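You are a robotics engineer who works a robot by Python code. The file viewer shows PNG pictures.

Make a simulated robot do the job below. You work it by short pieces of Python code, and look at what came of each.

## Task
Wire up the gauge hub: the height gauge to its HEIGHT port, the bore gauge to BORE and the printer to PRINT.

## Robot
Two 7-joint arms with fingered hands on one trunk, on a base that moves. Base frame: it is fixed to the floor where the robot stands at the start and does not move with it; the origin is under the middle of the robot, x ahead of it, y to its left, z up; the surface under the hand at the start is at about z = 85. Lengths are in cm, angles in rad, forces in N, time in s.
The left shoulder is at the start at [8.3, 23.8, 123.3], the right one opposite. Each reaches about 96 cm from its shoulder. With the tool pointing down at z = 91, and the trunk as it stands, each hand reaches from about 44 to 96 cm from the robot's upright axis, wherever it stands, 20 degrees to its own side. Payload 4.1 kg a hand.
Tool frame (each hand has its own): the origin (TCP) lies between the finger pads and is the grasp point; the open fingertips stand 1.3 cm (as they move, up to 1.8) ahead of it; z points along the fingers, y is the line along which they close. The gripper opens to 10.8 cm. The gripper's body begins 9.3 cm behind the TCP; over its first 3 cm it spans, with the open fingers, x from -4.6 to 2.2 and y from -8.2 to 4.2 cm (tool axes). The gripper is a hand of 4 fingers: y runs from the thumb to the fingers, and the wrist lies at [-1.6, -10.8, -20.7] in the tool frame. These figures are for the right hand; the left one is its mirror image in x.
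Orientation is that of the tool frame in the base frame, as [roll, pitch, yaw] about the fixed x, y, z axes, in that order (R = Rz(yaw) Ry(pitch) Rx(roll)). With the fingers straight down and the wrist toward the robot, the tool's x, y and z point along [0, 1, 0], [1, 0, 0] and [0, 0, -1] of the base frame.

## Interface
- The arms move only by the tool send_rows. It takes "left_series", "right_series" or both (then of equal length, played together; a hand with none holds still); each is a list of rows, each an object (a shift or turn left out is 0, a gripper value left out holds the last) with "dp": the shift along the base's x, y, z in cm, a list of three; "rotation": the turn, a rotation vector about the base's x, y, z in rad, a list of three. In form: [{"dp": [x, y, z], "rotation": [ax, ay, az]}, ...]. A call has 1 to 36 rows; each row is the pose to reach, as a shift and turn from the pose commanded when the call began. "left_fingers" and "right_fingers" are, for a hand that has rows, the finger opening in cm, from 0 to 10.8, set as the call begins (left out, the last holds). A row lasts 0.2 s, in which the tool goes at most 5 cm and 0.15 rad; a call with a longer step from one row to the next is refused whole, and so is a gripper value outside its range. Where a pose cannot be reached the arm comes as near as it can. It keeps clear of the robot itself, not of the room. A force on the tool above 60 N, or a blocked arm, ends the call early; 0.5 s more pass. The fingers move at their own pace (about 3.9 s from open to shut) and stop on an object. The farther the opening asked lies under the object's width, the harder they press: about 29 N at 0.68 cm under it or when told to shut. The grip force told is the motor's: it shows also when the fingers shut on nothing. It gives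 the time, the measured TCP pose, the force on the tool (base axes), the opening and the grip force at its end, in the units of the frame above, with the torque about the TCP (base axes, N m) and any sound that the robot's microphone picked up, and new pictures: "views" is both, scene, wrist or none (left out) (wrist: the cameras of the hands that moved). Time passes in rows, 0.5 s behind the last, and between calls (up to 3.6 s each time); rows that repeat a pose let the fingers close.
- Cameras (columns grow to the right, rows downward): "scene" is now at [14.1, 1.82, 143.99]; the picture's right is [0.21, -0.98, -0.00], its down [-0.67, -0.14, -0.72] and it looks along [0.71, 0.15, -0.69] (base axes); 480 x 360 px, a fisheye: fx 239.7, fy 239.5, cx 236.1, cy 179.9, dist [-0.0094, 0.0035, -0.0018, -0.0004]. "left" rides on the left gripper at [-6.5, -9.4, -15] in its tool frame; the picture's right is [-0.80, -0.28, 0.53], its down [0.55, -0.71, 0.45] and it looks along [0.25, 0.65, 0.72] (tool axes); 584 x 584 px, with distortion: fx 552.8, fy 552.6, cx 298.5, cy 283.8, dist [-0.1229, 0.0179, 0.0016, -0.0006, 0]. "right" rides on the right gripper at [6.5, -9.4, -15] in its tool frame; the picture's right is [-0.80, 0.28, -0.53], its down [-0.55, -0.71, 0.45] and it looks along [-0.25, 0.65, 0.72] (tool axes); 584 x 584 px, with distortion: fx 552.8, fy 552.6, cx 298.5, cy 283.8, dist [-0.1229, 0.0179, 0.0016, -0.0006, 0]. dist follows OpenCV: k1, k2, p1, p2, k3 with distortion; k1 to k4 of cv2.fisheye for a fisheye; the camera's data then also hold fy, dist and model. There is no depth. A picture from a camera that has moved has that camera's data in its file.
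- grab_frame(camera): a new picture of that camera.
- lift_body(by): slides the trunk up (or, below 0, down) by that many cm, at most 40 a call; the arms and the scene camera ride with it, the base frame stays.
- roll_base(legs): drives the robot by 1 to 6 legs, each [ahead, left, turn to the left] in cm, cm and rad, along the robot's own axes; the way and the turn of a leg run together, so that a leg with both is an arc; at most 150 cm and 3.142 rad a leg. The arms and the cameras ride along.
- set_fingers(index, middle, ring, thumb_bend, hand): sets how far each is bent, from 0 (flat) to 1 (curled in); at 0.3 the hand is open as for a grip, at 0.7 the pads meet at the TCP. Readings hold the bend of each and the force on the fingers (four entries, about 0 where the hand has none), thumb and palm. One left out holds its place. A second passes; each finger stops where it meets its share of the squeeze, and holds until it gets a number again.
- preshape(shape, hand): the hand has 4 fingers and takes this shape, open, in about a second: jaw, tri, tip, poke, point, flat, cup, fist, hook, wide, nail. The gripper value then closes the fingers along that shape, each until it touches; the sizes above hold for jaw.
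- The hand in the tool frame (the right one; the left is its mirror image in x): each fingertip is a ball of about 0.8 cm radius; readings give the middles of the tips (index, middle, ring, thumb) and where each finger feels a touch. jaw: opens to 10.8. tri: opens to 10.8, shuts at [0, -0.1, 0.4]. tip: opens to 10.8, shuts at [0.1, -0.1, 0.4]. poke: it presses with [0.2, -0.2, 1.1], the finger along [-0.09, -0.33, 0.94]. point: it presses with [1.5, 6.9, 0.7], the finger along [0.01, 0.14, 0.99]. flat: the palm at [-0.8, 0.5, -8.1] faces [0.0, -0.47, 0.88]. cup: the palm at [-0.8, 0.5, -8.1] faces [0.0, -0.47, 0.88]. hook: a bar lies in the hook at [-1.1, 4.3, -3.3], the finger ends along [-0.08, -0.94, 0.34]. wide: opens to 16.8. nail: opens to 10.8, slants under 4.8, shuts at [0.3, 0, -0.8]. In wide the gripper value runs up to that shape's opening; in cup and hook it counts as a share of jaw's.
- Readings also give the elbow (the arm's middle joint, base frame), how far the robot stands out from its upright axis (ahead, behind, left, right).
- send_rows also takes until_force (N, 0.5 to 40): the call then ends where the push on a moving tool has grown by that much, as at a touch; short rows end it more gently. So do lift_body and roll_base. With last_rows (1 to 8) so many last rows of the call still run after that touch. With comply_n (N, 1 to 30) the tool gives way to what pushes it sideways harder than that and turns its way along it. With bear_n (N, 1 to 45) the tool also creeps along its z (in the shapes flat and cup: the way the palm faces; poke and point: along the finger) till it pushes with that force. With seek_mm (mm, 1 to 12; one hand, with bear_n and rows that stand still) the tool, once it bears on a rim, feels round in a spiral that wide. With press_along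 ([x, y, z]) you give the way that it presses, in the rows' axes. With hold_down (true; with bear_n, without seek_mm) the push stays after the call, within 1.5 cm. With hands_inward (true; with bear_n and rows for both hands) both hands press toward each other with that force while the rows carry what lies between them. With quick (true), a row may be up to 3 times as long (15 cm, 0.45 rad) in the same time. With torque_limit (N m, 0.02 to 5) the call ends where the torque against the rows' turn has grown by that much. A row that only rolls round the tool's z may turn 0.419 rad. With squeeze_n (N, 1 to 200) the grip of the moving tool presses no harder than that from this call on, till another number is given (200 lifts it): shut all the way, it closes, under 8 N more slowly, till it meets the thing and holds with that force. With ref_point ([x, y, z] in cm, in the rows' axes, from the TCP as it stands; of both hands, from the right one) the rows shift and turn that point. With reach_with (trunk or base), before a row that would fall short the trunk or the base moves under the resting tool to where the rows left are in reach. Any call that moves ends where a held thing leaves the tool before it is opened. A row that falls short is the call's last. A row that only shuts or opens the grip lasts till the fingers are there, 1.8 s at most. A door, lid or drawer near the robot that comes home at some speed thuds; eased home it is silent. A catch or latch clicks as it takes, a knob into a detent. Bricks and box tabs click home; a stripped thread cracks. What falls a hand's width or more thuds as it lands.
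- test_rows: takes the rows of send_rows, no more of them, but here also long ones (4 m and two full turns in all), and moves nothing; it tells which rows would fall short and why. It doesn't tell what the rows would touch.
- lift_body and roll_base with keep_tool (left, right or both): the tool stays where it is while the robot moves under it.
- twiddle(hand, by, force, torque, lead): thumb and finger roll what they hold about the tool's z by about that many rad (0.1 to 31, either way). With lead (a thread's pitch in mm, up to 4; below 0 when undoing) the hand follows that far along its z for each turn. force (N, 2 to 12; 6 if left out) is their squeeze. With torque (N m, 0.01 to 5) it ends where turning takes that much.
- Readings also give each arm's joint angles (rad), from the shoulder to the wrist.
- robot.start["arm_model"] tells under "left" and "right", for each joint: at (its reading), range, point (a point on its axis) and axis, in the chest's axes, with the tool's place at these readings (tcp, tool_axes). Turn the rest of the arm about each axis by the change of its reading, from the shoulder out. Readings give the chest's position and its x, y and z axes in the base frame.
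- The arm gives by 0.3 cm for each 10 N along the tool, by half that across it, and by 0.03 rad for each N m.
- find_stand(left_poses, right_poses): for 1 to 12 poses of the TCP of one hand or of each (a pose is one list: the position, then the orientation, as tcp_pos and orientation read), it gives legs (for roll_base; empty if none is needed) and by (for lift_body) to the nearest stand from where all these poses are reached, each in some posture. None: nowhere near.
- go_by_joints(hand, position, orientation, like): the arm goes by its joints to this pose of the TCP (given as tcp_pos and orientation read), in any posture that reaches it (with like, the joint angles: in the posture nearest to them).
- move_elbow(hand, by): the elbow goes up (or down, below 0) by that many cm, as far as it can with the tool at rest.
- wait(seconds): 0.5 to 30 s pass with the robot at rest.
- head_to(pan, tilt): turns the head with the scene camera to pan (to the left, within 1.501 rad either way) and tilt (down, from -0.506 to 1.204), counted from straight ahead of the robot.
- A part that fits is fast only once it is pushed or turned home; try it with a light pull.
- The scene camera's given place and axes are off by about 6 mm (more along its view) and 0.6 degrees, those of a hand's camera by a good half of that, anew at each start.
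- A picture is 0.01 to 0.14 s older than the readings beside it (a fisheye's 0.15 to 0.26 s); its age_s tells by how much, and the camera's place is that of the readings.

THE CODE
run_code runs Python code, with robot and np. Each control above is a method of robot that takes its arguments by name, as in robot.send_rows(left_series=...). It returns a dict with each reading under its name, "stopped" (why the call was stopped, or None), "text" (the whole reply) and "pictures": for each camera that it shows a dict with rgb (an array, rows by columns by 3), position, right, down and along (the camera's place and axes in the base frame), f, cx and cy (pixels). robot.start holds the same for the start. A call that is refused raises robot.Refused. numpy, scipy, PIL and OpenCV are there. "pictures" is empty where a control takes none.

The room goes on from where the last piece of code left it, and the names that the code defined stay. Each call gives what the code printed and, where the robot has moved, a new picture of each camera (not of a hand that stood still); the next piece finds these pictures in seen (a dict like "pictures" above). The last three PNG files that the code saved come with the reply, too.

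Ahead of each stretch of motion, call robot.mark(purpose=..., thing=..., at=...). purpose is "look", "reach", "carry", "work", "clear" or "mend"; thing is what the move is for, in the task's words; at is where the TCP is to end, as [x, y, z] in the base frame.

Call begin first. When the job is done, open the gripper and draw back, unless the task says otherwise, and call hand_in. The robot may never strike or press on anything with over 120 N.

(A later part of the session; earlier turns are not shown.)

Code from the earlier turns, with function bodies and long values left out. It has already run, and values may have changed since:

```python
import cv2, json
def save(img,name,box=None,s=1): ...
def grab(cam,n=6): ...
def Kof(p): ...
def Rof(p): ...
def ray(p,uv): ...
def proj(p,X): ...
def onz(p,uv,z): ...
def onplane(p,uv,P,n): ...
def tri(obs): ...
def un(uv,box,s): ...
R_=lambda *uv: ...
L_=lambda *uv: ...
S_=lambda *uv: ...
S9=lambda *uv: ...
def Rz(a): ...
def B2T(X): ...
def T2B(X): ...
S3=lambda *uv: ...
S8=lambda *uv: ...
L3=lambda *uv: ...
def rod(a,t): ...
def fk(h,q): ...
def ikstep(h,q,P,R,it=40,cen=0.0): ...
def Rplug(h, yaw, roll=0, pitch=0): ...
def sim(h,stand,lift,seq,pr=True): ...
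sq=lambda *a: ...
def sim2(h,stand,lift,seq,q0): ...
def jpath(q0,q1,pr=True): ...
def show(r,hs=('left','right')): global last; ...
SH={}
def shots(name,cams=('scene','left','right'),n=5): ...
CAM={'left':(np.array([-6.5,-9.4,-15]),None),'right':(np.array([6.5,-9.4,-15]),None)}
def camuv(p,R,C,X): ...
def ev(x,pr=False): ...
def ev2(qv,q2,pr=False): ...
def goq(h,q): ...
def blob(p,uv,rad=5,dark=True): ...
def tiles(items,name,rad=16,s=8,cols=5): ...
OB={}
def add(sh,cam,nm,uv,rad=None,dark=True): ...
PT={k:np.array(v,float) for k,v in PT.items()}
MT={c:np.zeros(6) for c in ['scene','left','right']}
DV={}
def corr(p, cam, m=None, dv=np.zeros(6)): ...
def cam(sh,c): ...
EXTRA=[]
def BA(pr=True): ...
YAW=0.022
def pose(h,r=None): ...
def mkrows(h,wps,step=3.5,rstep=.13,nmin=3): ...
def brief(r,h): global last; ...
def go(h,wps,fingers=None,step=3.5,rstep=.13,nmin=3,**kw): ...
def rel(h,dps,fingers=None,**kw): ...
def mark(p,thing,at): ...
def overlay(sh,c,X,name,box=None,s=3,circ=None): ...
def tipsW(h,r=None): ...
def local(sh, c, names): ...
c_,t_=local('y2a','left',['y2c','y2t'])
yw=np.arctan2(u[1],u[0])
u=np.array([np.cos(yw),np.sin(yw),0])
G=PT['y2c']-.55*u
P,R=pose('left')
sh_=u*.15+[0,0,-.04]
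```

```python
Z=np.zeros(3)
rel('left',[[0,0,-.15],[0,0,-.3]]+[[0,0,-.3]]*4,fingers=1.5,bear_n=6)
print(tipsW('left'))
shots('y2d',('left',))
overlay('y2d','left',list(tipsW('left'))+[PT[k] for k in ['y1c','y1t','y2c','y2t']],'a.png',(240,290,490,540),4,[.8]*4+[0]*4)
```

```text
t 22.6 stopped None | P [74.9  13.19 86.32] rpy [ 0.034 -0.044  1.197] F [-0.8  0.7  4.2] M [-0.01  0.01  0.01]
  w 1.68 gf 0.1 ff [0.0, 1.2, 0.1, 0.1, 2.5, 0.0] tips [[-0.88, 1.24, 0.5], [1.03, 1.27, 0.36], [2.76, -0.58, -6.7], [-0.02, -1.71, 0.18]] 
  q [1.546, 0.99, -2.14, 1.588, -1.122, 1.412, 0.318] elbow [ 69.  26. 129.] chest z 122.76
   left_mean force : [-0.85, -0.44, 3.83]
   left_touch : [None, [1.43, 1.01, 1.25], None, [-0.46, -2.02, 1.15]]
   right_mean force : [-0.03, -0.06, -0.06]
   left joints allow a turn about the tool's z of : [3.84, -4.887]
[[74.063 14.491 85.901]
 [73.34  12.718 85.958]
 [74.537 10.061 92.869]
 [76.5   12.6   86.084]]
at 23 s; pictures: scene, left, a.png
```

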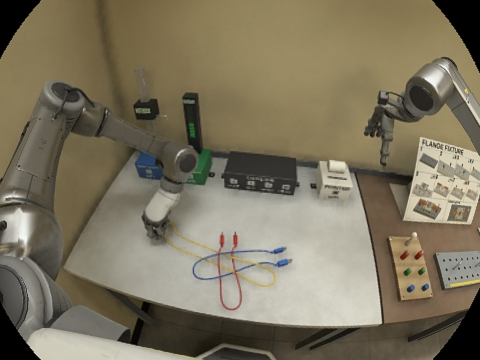

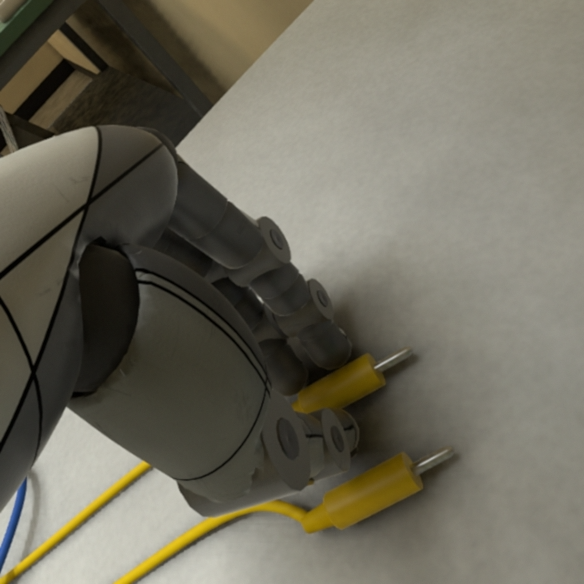

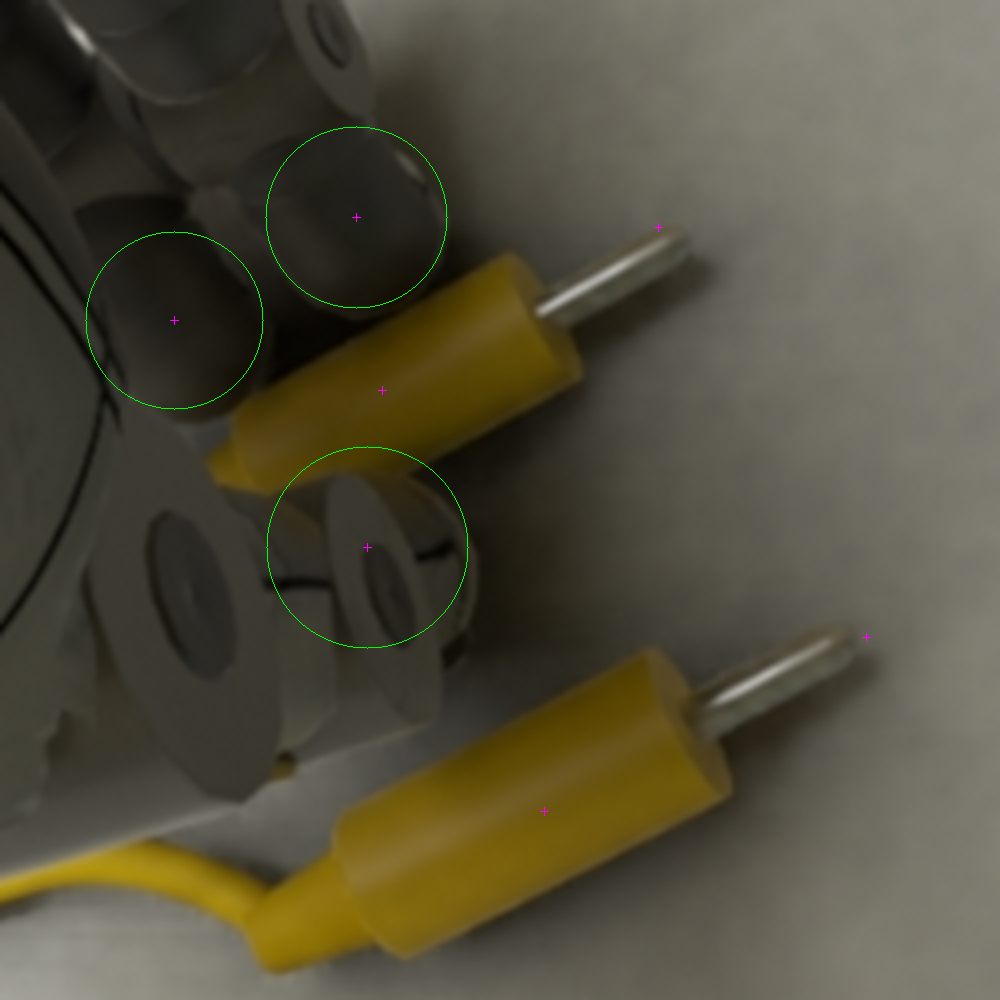

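```python
rel('left',[u*.15,u*.3])
rel('left',[[0,0,-.1]]+[[0,0,-.2]]*5,fingers=0,squeeze_n=20,bear_n=12)
print(tipsW('left'))
shots('y2e',('left',))
overlay('y2e','left',list(tipsW('left'))+[PT[k] for k in ['y1c','y1t','y2c','y2t']],'a.png',(240,290,490,540),4,[.8]*4+[0]*4)
```

```text
t 23.6 stopped None | P [75.   13.33 86.24] rpy [ 0.03  -0.046  1.195] F [ 0.2 -1.6  4.1] M [-0.02 -0.08  0.  ]
  w 1.59 gf 0.1 ff [0.0, 0.0, 0.1, 0.0, 4.8, 0.0] tips [[-0.88, 1.24, 0.5], [0.96, 1.28, 0.45], [2.76, -0.58, -6.7], [-0.02, -1.71, 0.18]] 
  q [1.545, 0.991, -2.14, 1.585, -1.124, 1.412, 0.312] elbow [ 69.  26. 130.] chest z 122.76
   left_touch : [None, None, None, [-0.28, -1.95, 1.22]]
   left joints allow a turn about the tool's z of : [3.84, -4.887]
t 25.3 stopped None | P [75.2  13.3  86.32] rpy [ 0.028 -0.046  1.198] F [ 2.  -1.7 10.3] M [-0.03 -0.11  0.05]
  w 0.36 gf 20.1 ff [10.5, 9.8, 0.0, 0.1, 23.9, 0.0] tips [[-0.97, 0.56, 0.47], [0.92, 0.68, 0.36], [2.61, -0.65, -6.85], [0.08, -1.36, 0.27]] 
  q [1.545, 0.991, -2.138, 1.585, -1.126, 1.412, 0.314] elbow [ 69.  26. 129.] chest z 122.84
   left_mean force : [1.26, -1.16, 10.66]
   left_touch : [[-1.01, 0.2, 0.58], [0.78, 0.21, 0.53], None, [-0.11, -0.96, 0.49]]
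   right_mean force : [-0.02, 0.28, 0.19]
   left joints allow a turn about the tool's z of : [3.84, -4.887]
[[75.031 14.435 85.911]
 [74.231 12.714 85.937]
 [74.919 10.278 93.022]
 [76.438 12.75  86.009]]
at 25 s; pictures: scene, left, a.png
```

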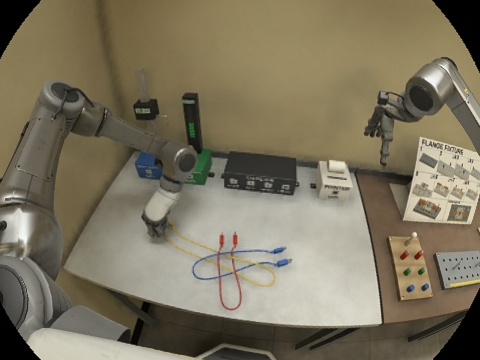

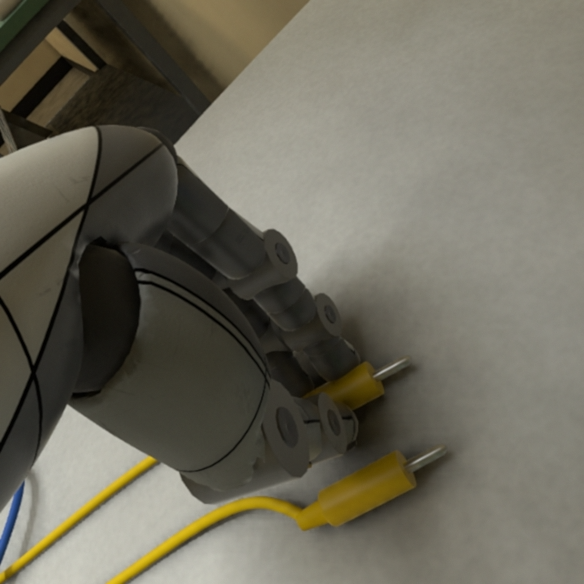

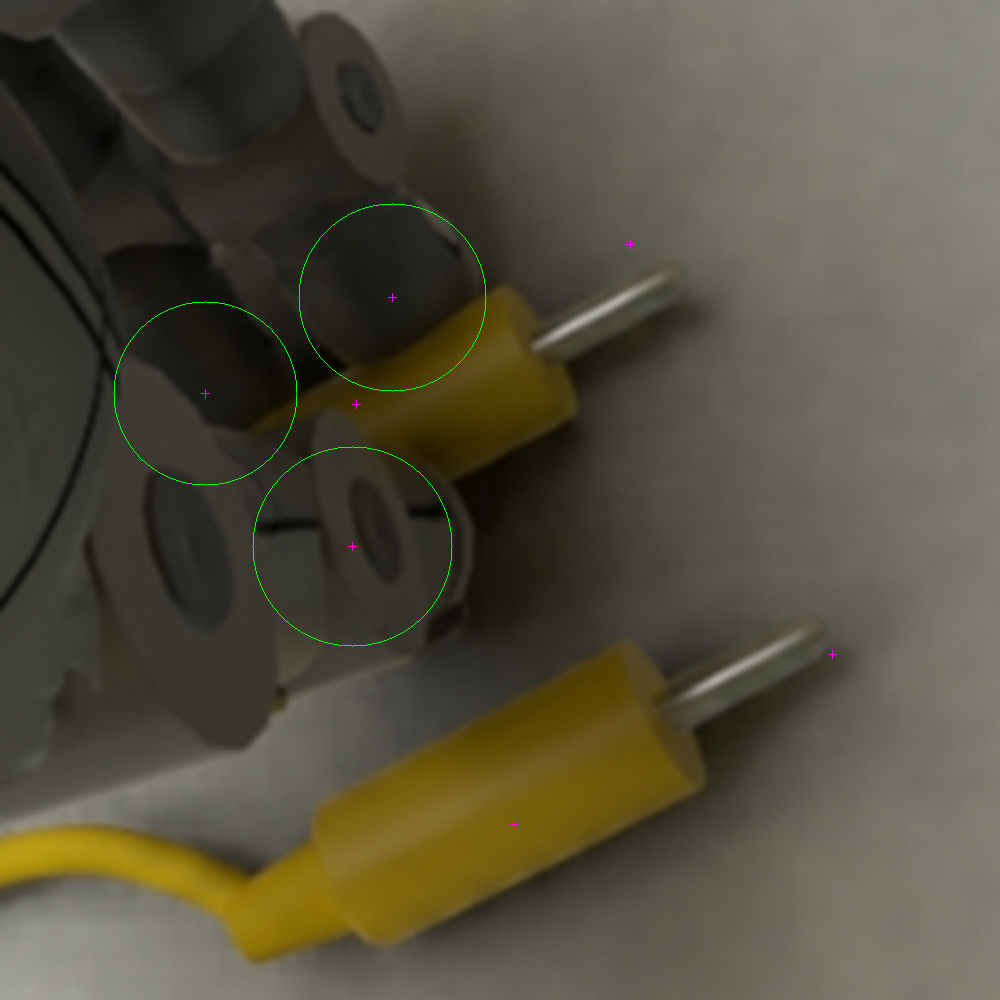

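```python
add('y2e','left','y1t',un((826,630),(240,290),4));add('y2e','left','y1c',un((508,795),(240,290),4))
p=corr(SH['y2e']['left'],'left');P,R=pose('left')
for uv in [(686,277),(542,349)]:
    X=onz(p,un(uv,(240,290),4),85.57);print(X,(X-P)@R)
mark('carry','height gauge cable plug',[91.5,26.3,89.7])
go('left',[(P+[0,0,2.2],R),([83.5,15.5,93],Rplug('left',YAW,.03,-.05))],step=1.5,rstep=.11)
shots('hg0',('left','scene'))
overlay('hg0','left',list(tipsW('left'))+[PT['HG']],'a.png',(240,0,584,500),3,[.8]*4+[0]*4)
```

```text
[76.843 16.157 85.57 ] [-3.216 -0.511  0.885]
[76.268 14.949 85.57 ] [-1.883 -0.415  0.826]
t 26.8 stopped stopped in row 6 (left hand): the held thing left the tool; the commanded pose is now the measured one | P [75.3  13.42 89.47] rpy [ 0.031 -0.044  1.155] F [0.1 0.2 0.6] M [-0.01 -0.05 -0.04]
  w 0.0 gf 7.9 ff [0.0, 0.0, 0.0, 0.0, 0.0, 0.0] tips [[-0.89, 0.45, 0.51], [0.91, 0.29, 0.38], [2.65, -0.73, -6.06], [-0.08, -0.71, 0.29]] 
  q [1.6, 1.025, -2.128, 1.623, -1.129, 1.468, 0.295] elbow [ 68.  27. 131.] chest z 122.88
   left joints allow a turn about the tool's z of : [3.316, -2.618]
   stopped in row 6 (left hand) : the held thing left the tool; the commanded pose is now the measured one
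at 27 s; pictures: scene, left, a.png
```

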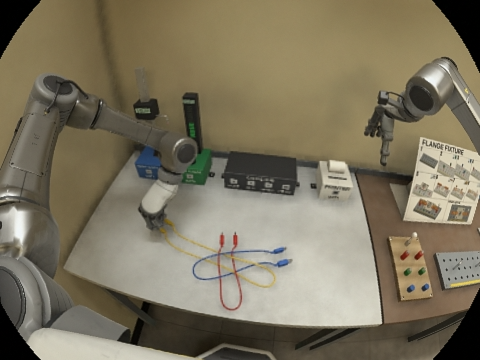

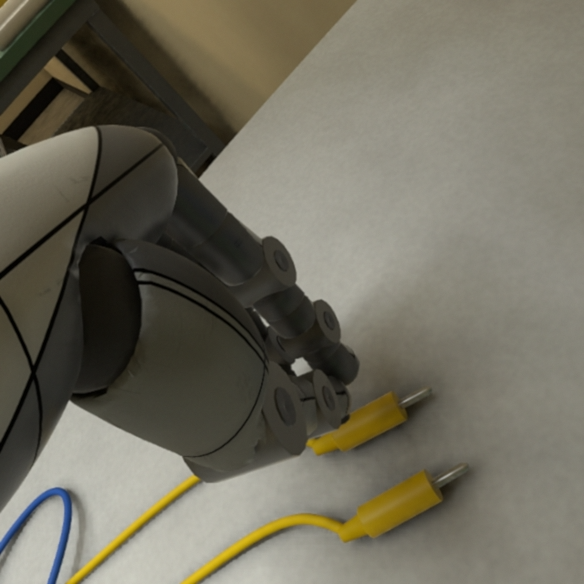

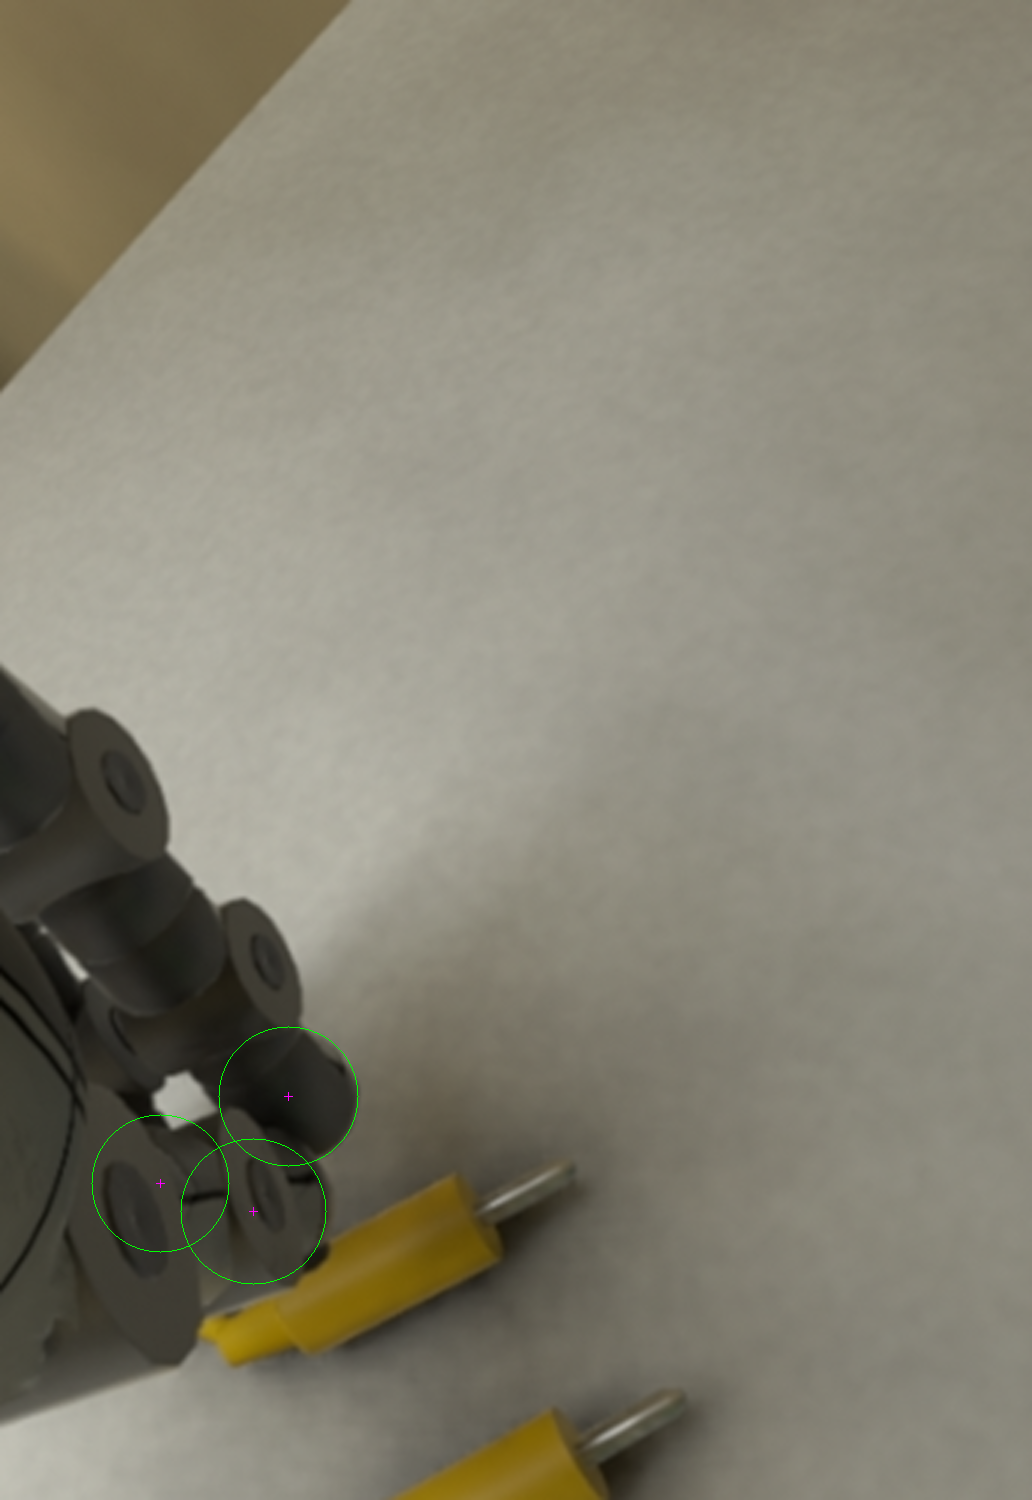

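```python
p=corr(SH['hg0']['left'],'left')
t_=onz(p,un((577,1170),(240,0),3),85.57);f_=onz(p,un((480,1215),(240,0),3),85.57);b_=onz(p,un((224,1344),(240,0),3),85.57)
u=(t_-b_)/np.linalg.norm(t_-b_);yw=np.arctan2(u[1],u[0]);print(t_,f_,b_,yw)
G=f_-2.0*u;G[2]=87.6
mark('mend','height gauge cable plug',[*G[:2],85.4])
brief(robot.preshape(shape='nail',hand='left'),'left')
go('left',[(G,Rplug('left',yw))],fingers=2.2,nmin=12,squeeze_n=200);shots('y2f',('left','scene'))
overlay('y2f','left',list(tipsW('left'))+[t_,f_,b_],'a.png',(184,184,584,584),3,[.8]*4+[0]*4)
save(SH['y2f']['scene']['rgb'],'b.png',(110,150,220,260),8)
```

```text
[76.832 16.006 85.57 ] [76.18  14.823 85.57 ] [74.476 11.389 85.57 ] 1.098894300588943
t 27.7 stopped None | P [75.32 13.41 89.44] rpy [ 0.033 -0.044  1.155] F [-0.2  0.6 -0.9] M [-0.02 -0.03  0.  ]
  w 10.36 gf 0.0 ff [0.0, 0.0, 0.0, 0.1, 0.1, 0.1] tips [[-0.27, 5.78, 0.56], [0.99, -0.57, -4.77], [2.68, -0.65, -6.08], [0.72, -5.7, 0.25]] 
  q [1.599, 1.023, -2.128, 1.623, -1.129, 1.468, 0.295] elbow [ 68.  26. 131.] chest z 122.88
t 30.6 stopped None | P [75.28 12.95 87.71] rpy [-0.003 -0.003  1.098] F [0.2 0.8 0. ] M [ 0.02 -0.02  0.01]
  w 2.21 gf 0.1 ff [0.0, 0.0, 0.1, 0.0, 0.1, 0.1] tips [[-0.19, 1.89, -0.86], [0.99, -0.37, -5.01], [2.75, -0.81, -5.91], [-0.02, -1.9, -0.89]] 
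  q [1.567, 1.023, -2.114, 1.63, -1.162, 1.419, 0.241] elbow [ 69.  27. 130.] chest z 122.88
   left joints allow a turn about the tool's z of : [3.665, -4.887]
at 31 s; pictures: scene, left, a.png, b.png
```

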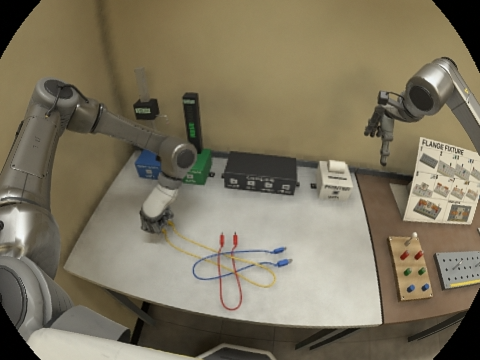

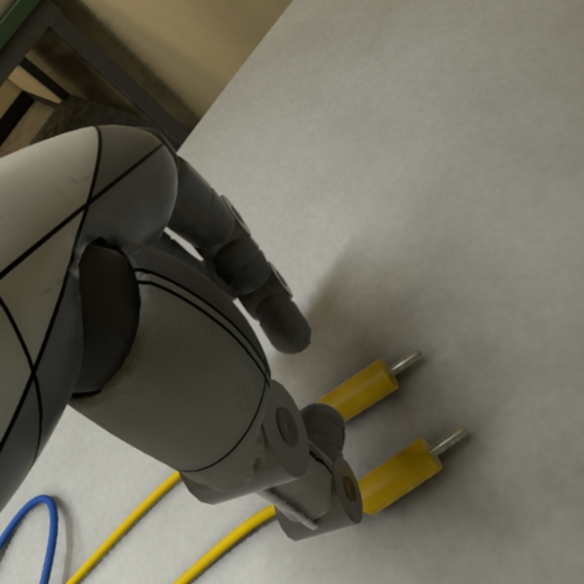

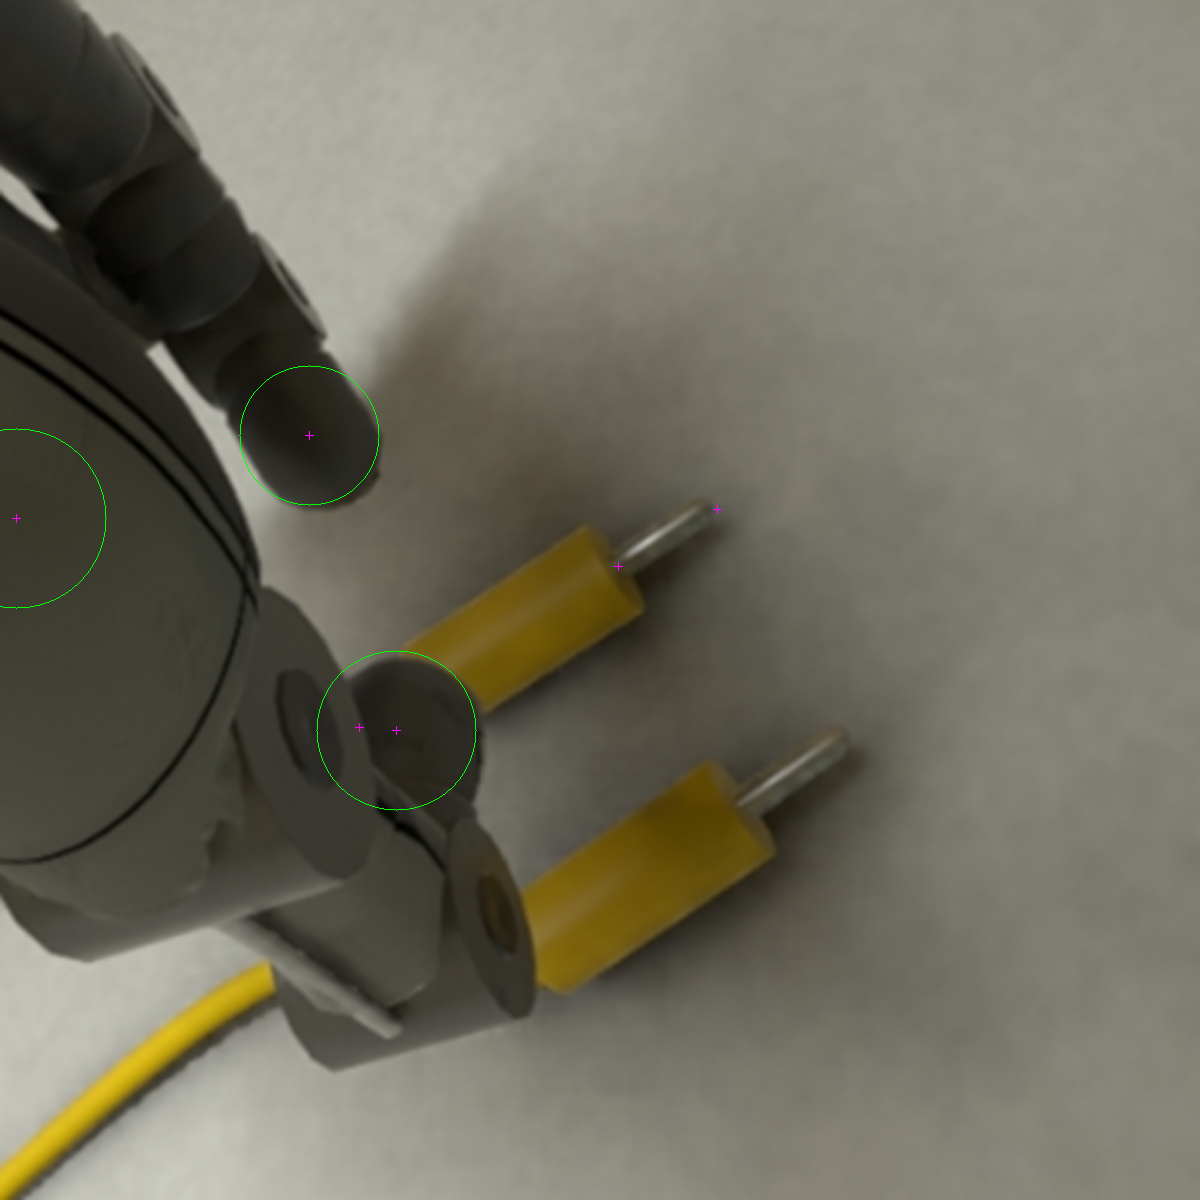

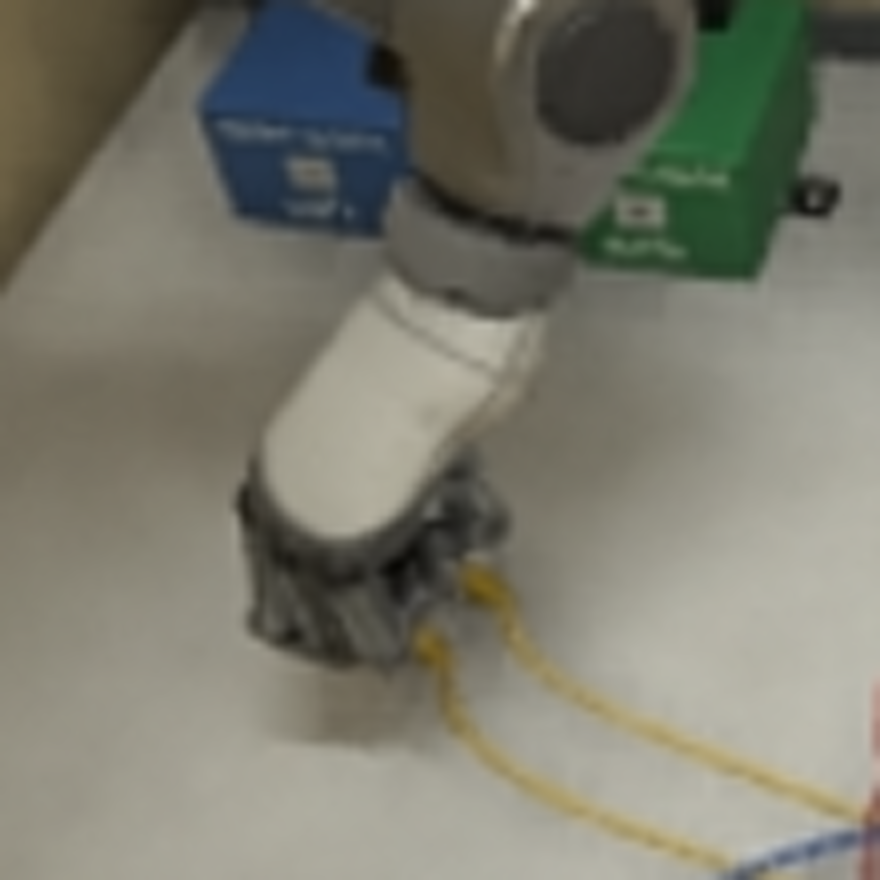

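```python
def toolcam(h):
    p=dict(SH['start'][h]);R=CAM[h][1];m=MT[h];Rn=R@cv2.Rodrigues(m[3:])[0]
    p.update(position=CAM[h][0]+R@m[:3],right=Rn[:,0],down=Rn[:,1],along=Rn[:,2]);return p
add('y2f','left','y1t',un((850,736),(184,184),3));add('y2f','scene','HG',un((311,174),(110,150),8));add('y2f','scene','BG',un((640,212),(110,150),8))
BA(False)
tc=toolcam('left')
for x in [-.9,-1.1]:print(onplane(tc,un((497,912),(184,184),3),[x,0,0],[1,0,0]),[onplane(tc,un(a,(184,184),3),[x,0,0],[1,0,0]) for a in [(462,820),(527,1017),(525,905)]])
P,R=pose('left');p=corr(SH['y2f']['left'],'left')
for uv in [(713,507),(614,567),(850,736),(742,806),(530,948)]:print((onz(p,un(uv,(184,184),3),85.57)-P)@R)
```

```text
chi2 74.54804990120013 dof 137
scene [-0.291  0.178 -0.666] [-5.603 -1.241 -7.528] sd [0.28 0.28 0.21]
left [-0.205  0.178  0.2  ] [-4.939 -1.689  3.137] sd [0.09 0.09 0.1 ]
right [-0.     0.066 -0.4  ] [ 0.803 -5.149  6.36 ] sd [0.19 0.18 0.19]
AUX [ 96.73 -10.92  88.97] [0.13 0.1  0.13]
Ac [ 70.8  -23.39  86.23] [0.26 0.15 0.37]
BG [96.35 10.16 88.96] [0.15 0.06 0.15]
BORE [96.62 -5.13 88.97] [0.12 0.08 0.13]
Bc [ 74.6  -21.98  86.2 ] [0.29 0.15 0.38]
HEIGHT [ 96.85 -16.71  88.97] [0.13 0.11 0.13]
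HG [95.95 26.14 88.98] [0.24 0.15 0.16]
PR [ 97.4  -39.76  88.95] [0.16 0.17 0.15]
PRINT [ 96.99 -22.49  88.98] [0.14 0.13 0.13]
r1c [75.88 -5.62 85.56] [0.12 0.1  0.07]
r2c [76.57 -9.45 85.56] [0.12 0.11 0.07]
y1c [78.68 12.11 85.56] [0.04 0.04 0.06]
y1t [79.7  14.68 85.58] [0.04 0.04 0.07]
y2c [75.04 13.52 85.57] [0.04 0.04 0.06]
y2t [76.06 16.09 85.59] [0.04 0.04 0.06]
[-0.9  -4.46 -1.99] [array([-0.9  , -3.592, -2.02 ]), array([-0.9  , -5.414, -2.159]), array([-0.9  , -4.274, -1.324])]
[-1.1   -4.644 -2.478] [array([-1.1  , -3.809, -2.507]), array([-1.1  , -5.562, -2.64 ]), array([-1.1  , -4.466, -1.837])]
[-3.345  0.152  2.15 ]
[-1.963  0.163  2.145]
[-3.491 -3.029  2.158]
[-2.112 -3.115  2.154]
[ 0.743 -3.368  2.147]
at 31 s; pictures: none, as the robot has not moved
```

```python
G=P+R@np.array([-.1,.45,0])
go('left',[([*G[:2],86.7],Rplug('left',yw)),([*G[:2],84.7],Rplug('left',yw))],fingers=1.8,step=.3,until_force=2.5)
shots('y2g',('left',))
overlay('y2g','left',list(tipsW('left'))+[t_,f_,b_],'a.png',(240,280,500,540),4,[.8]*4+[0]*4)
```

```text
t 33.4 stopped stopped in row 11 (left hand): the force on the tool changed by as much as was asked; the commanded pose now lies on the row's line, as far along as the tool got | P [74.87 13.32 85.5 ] rpy [-0.001 -0.001  1.099] F [-0.7 -0.3  0.7] M [-0.02 -0.01  0.01]
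  w 1.84 gf 0.0 ff [0.1, 0.0, 0.0, 0.0, 0.4, 0.1] tips [[-0.24, 1.67, -0.81], [0.87, -0.39, -5.13], [2.67, -0.74, -6.0], [-0.09, -1.71, -0.89]] 
  q [1.525, 1.009, -2.115, 1.609, -1.18, 1.389, 0.237] elbow [ 69.  27. 129.] chest z 122.87
   left joints allow a turn about the tool's z of : [3.84, -4.887]
   stopped in row 11 (left hand) : the force on the tool changed by as much as was asked; the commanded pose now lies on the row's line, as far along as the tool got
at 34 s; pictures: scene, left, a.png
```

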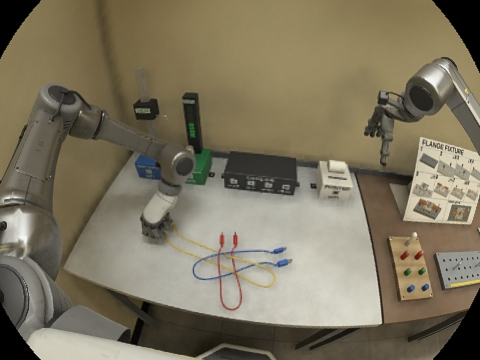

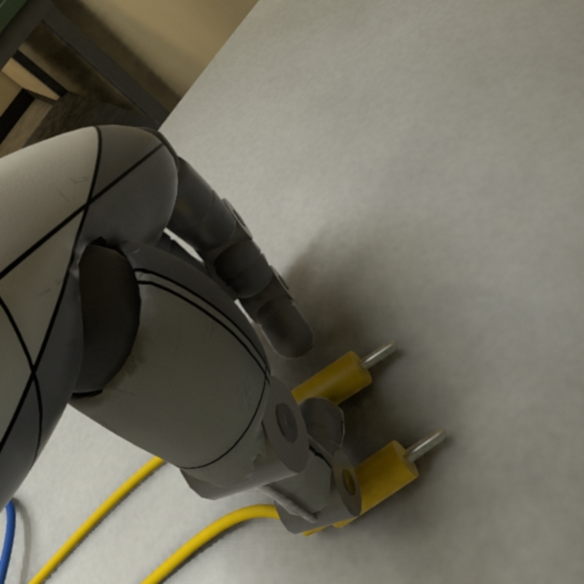

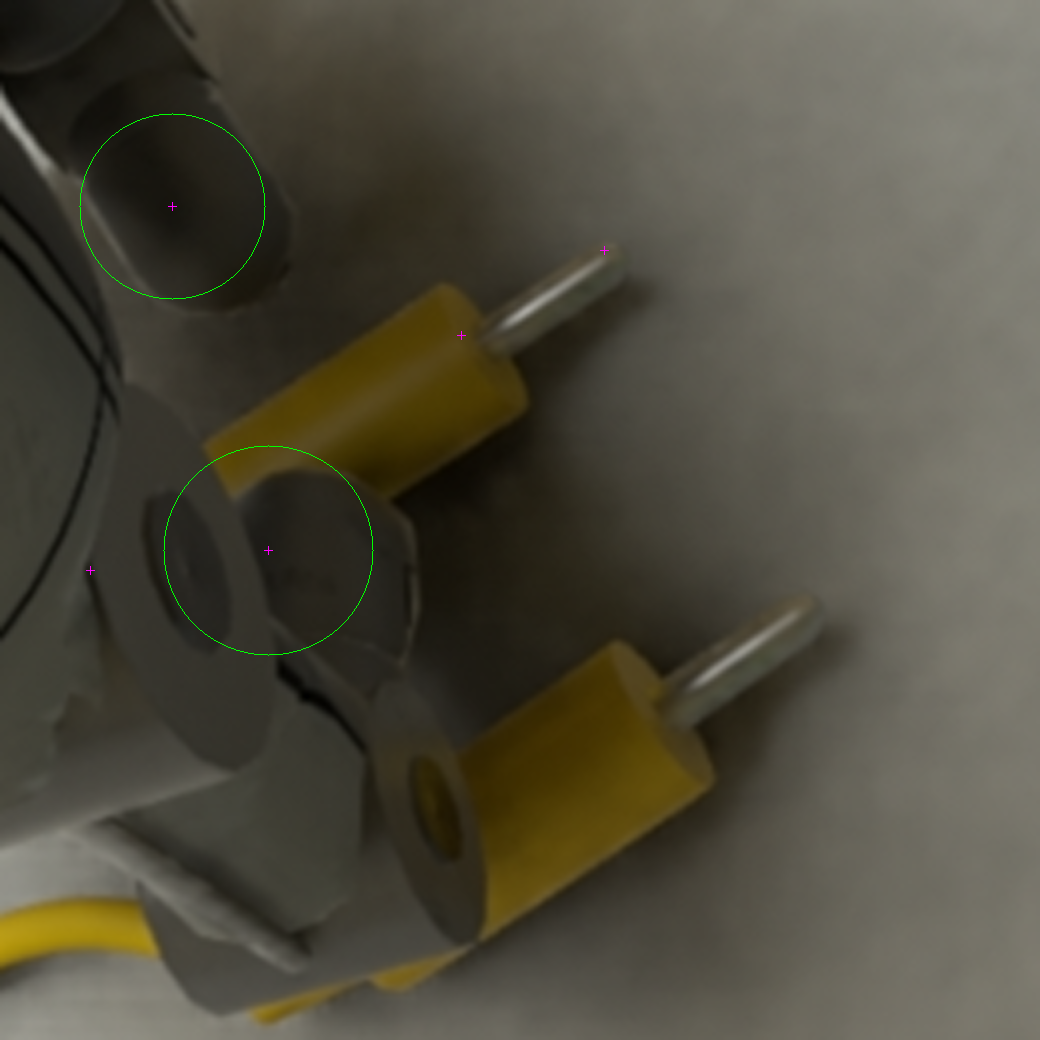

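```python
rel('left',[[0,0,-.08]]+[[0,0,-.15]]*3,bear_n=3)
save(grab('left')['rgb'],'a.png',(240,280,500,540),4)
```

```text
t 34.5 stopped None | P [74.87 13.4  85.37] rpy [-0.005 -0.001  1.099] F [0.4 1.  4.8] M [-0.07 -0.18  0.  ]
  w 1.85 gf 0.1 ff [0.0, 0.1, 0.1, 0.0, 4.6, 0.0] tips [[-0.24, 1.67, -0.81], [0.87, -0.39, -5.13], [2.67, -0.74, -6.0], [-0.09, -1.71, -0.89]] 
  q [1.524, 1.011, -2.114, 1.609, -1.183, 1.386, 0.237] elbow [ 69.  27. 129.] chest z 122.88
   left_mean force : [-1.05, 0.12, 4.59]
   left_touch : [None, None, None, [0.1, -3.71, -0.66]]
   right_mean force : [-0.29, -0.39, 0.02]
   left joints allow a turn about the tool's z of : [4.014, -4.887]
at 35 s; pictures: scene, a.png
```

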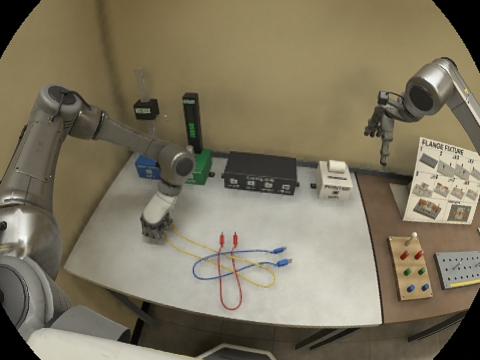

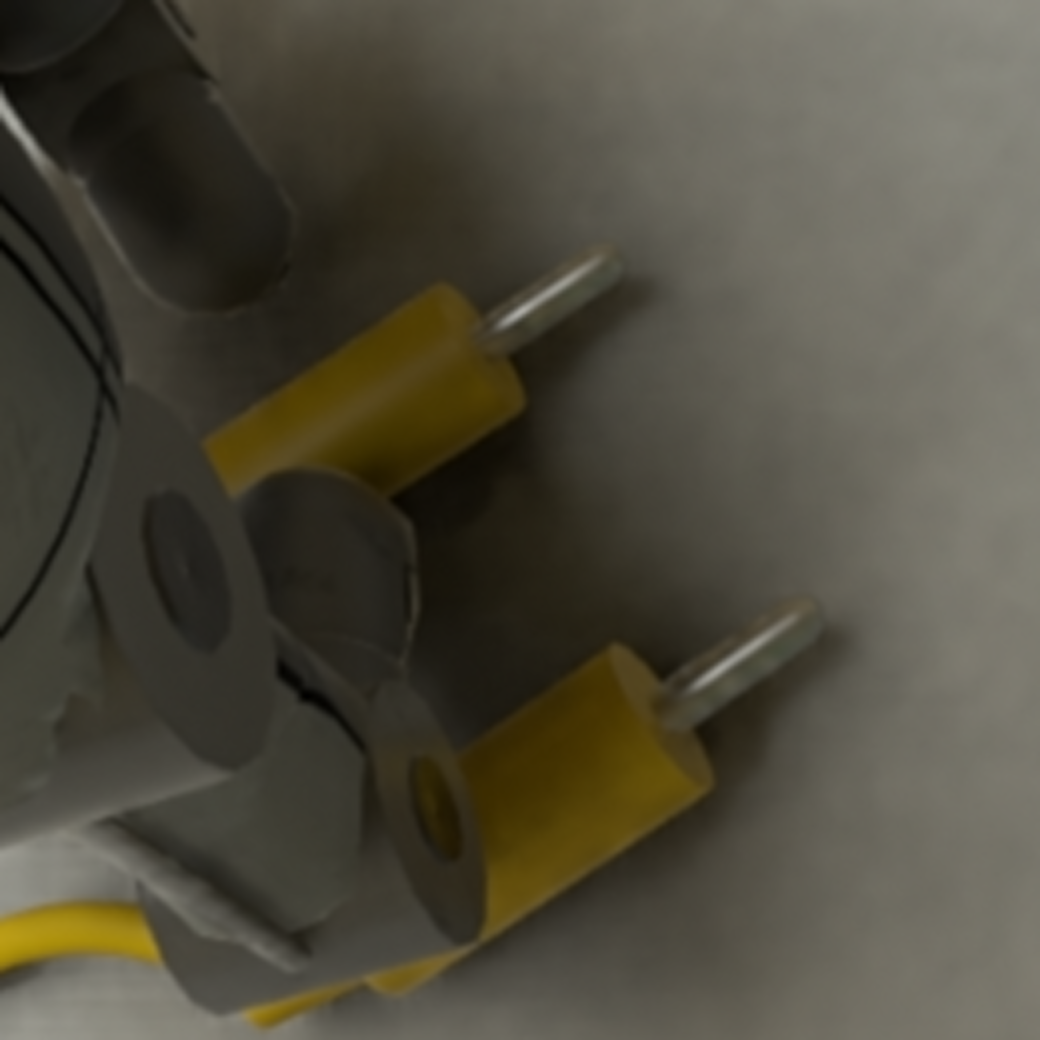

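```python
P,R=pose('left');v=R[:,1].copy();v[2]=0;ez=np.array([0,0,1.])
rel('left',[ez*.2,v*.4+ez*.25,v*.9+ez*.2,v*1.4+ez*.1,v*1.7,v*1.8-ez*.15])
rel('left',[-ez*.08]+[-ez*.15]*3,bear_n=3)
shots('y2h',('left',));save(SH['y2h']['left']['rgb'],'a.png',(240,280,500,540),4)
```

```text
t 36.1 stopped None | P [73.38 14.31 85.13] rpy [-0.002  0.     1.101] F [0.1 0.9 0.8] M [-0.01  0.01  0.  ]
  w 1.85 gf 0.1 ff [0.7, 0.1, 0.1, 0.0, 0.1, 0.0] tips [[-0.24, 1.67, -0.81], [0.87, -0.39, -5.13], [2.67, -0.74, -6.0], [-0.11, -1.74, -0.89]] 
  q [1.517, 1.042, -2.124, 1.66, -1.206, 1.37, 0.257] elbow [ 68.  28. 129.] chest z 122.88
   left_touch : [[-0.6, 1.38, 0.14], None, None, None]
   left joints allow a turn about the tool's z of : [3.84, -5.061]
t 37.1 stopped None | P [73.36 14.3  85.1 ] rpy [0.001 0.    1.101] F [-0.8  1.   4.7] M [ 0.07  0.04 -0.04]
  w 1.85 gf 0.0 ff [4.3, 0.0, 0.1, 0.0, 0.1, 0.1] tips [[-0.24, 1.67, -0.81], [0.87, -0.39, -5.13], [2.67, -0.74, -6.0], [-0.11, -1.74, -0.89]] 
  q [1.515, 1.04, -2.124, 1.656, -1.206, 1.37, 0.257] elbow [ 68.  28. 129.] chest z 122.88
   left_mean force : [-0.59, 1.01, 4.23]
   left_touch : [[-0.59, 1.41, 0.2], None, None, None]
   right_mean force : [-0.07, -0.25, 0.0]
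   left joints allow a turn about the tool's z of : [3.84, -5.061]
at 37 s; pictures: scene, left, a.png
```

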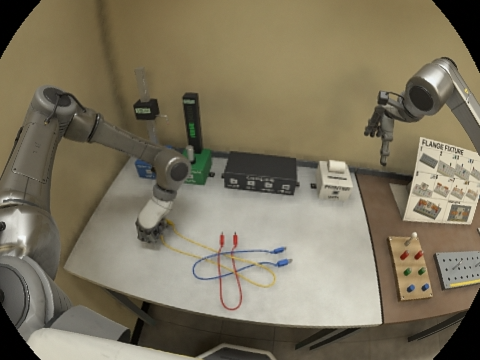

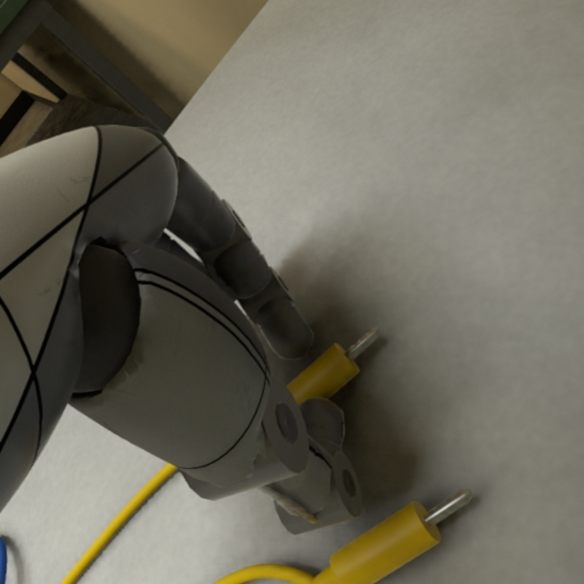

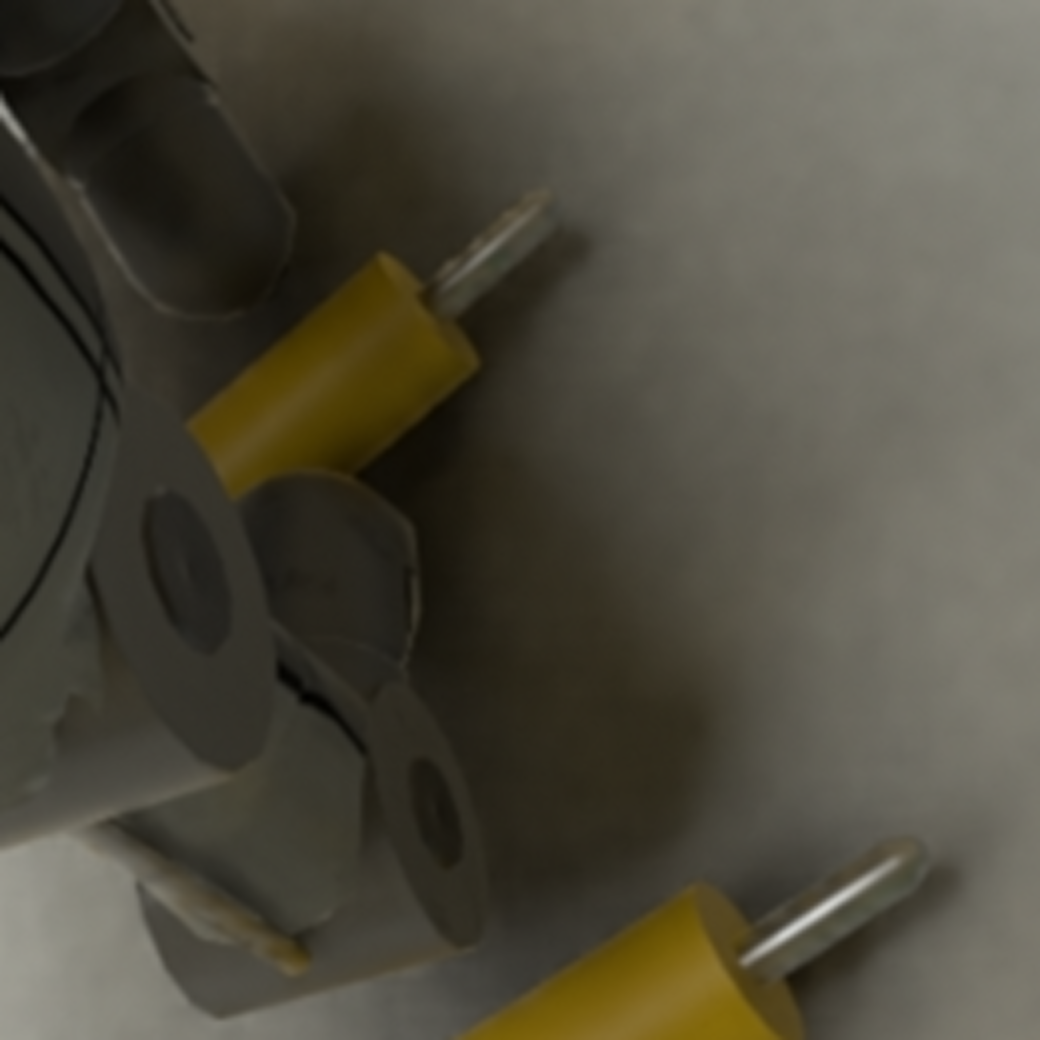

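```python
P,R=pose('left');p=corr(SH['y2h']['left'],'left')
t_,f_=[onz(p,un(uv,(240,280),4),85.52) for uv in [(552,198),(431,308)]];print((t_-P)@R,(f_-P)@R)
u=(t_-f_)/np.linalg.norm(t_-f_);yw2=np.arctan2(u[1],u[0]);print(yw2)
G=P+u*(np.dot(f_-P,u)-1.9);G[2]=P[2]+.08
go('left',[(G,Rplug('left',yw2,.05))],nmin=2)
rel('left',[Z]*6,fingers=0,squeeze_n=6,bear_n=4)
shots('y2i',('left',));save(SH['y2i']['left']['rgb'],'a.png',(240,280,500,540),4)
```

```text
[-3.014  0.364 -0.42 ] [-1.727  0.1   -0.42 ]
1.3028603507376135
t 38.2 stopped None | P [73.2  14.14 85.21] rpy [ 0.054 -0.001  1.302] F [ 2.2 -0.3  2.6] M [ 0.01 -0.   -0.03]
  w 1.7 gf 0.0 ff [1.3, 0.0, 0.1, 0.0, 0.9, 0.0] tips [[-0.24, 1.69, -0.62], [0.87, -0.39, -5.13], [2.67, -0.74, -6.0], [-0.11, -1.74, -0.89]] 
  q [1.48, 1.042, -2.108, 1.583, -1.084, 1.403, 0.328] elbow [ 68.  28. 127.] chest z 122.88
   left_touch : [[-0.66, 1.39, 0.19], None, None, [-0.64, -1.34, 0.07]]
   left joints allow a turn about the tool's z of : [4.014, -4.712]
t 40.2 stopped None | P [73.09 14.12 84.99] rpy [ 0.054 -0.001  1.302] F [-0.6  0.   4.3] M [0.07 0.01 0.  ]
  w 0.83 gf 6.2 ff [8.4, 0.0, 0.1, 0.0, 6.2, 0.1] tips [[-0.29, 1.14, -0.81], [0.9, -0.45, -6.29], [2.71, -0.58, -7.05], [-0.26, -1.26, -0.88]] 
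  q [1.478, 1.04, -2.108, 1.581, -1.084, 1.403, 0.328] elbow [ 68.  29. 127.] chest z 122.88
   left_mean force : [-0.49, -0.07, 3.17]
   left_touch : [[-0.44, 0.59, -0.36], None, None, [-0.17, -0.56, -0.71]]
   right_mean force : [-0.19, -0.28, -0.09]
   left joints allow a turn about the tool's z of : [4.014, -4.712]
at 40 s; pictures: scene, left, a.png
```

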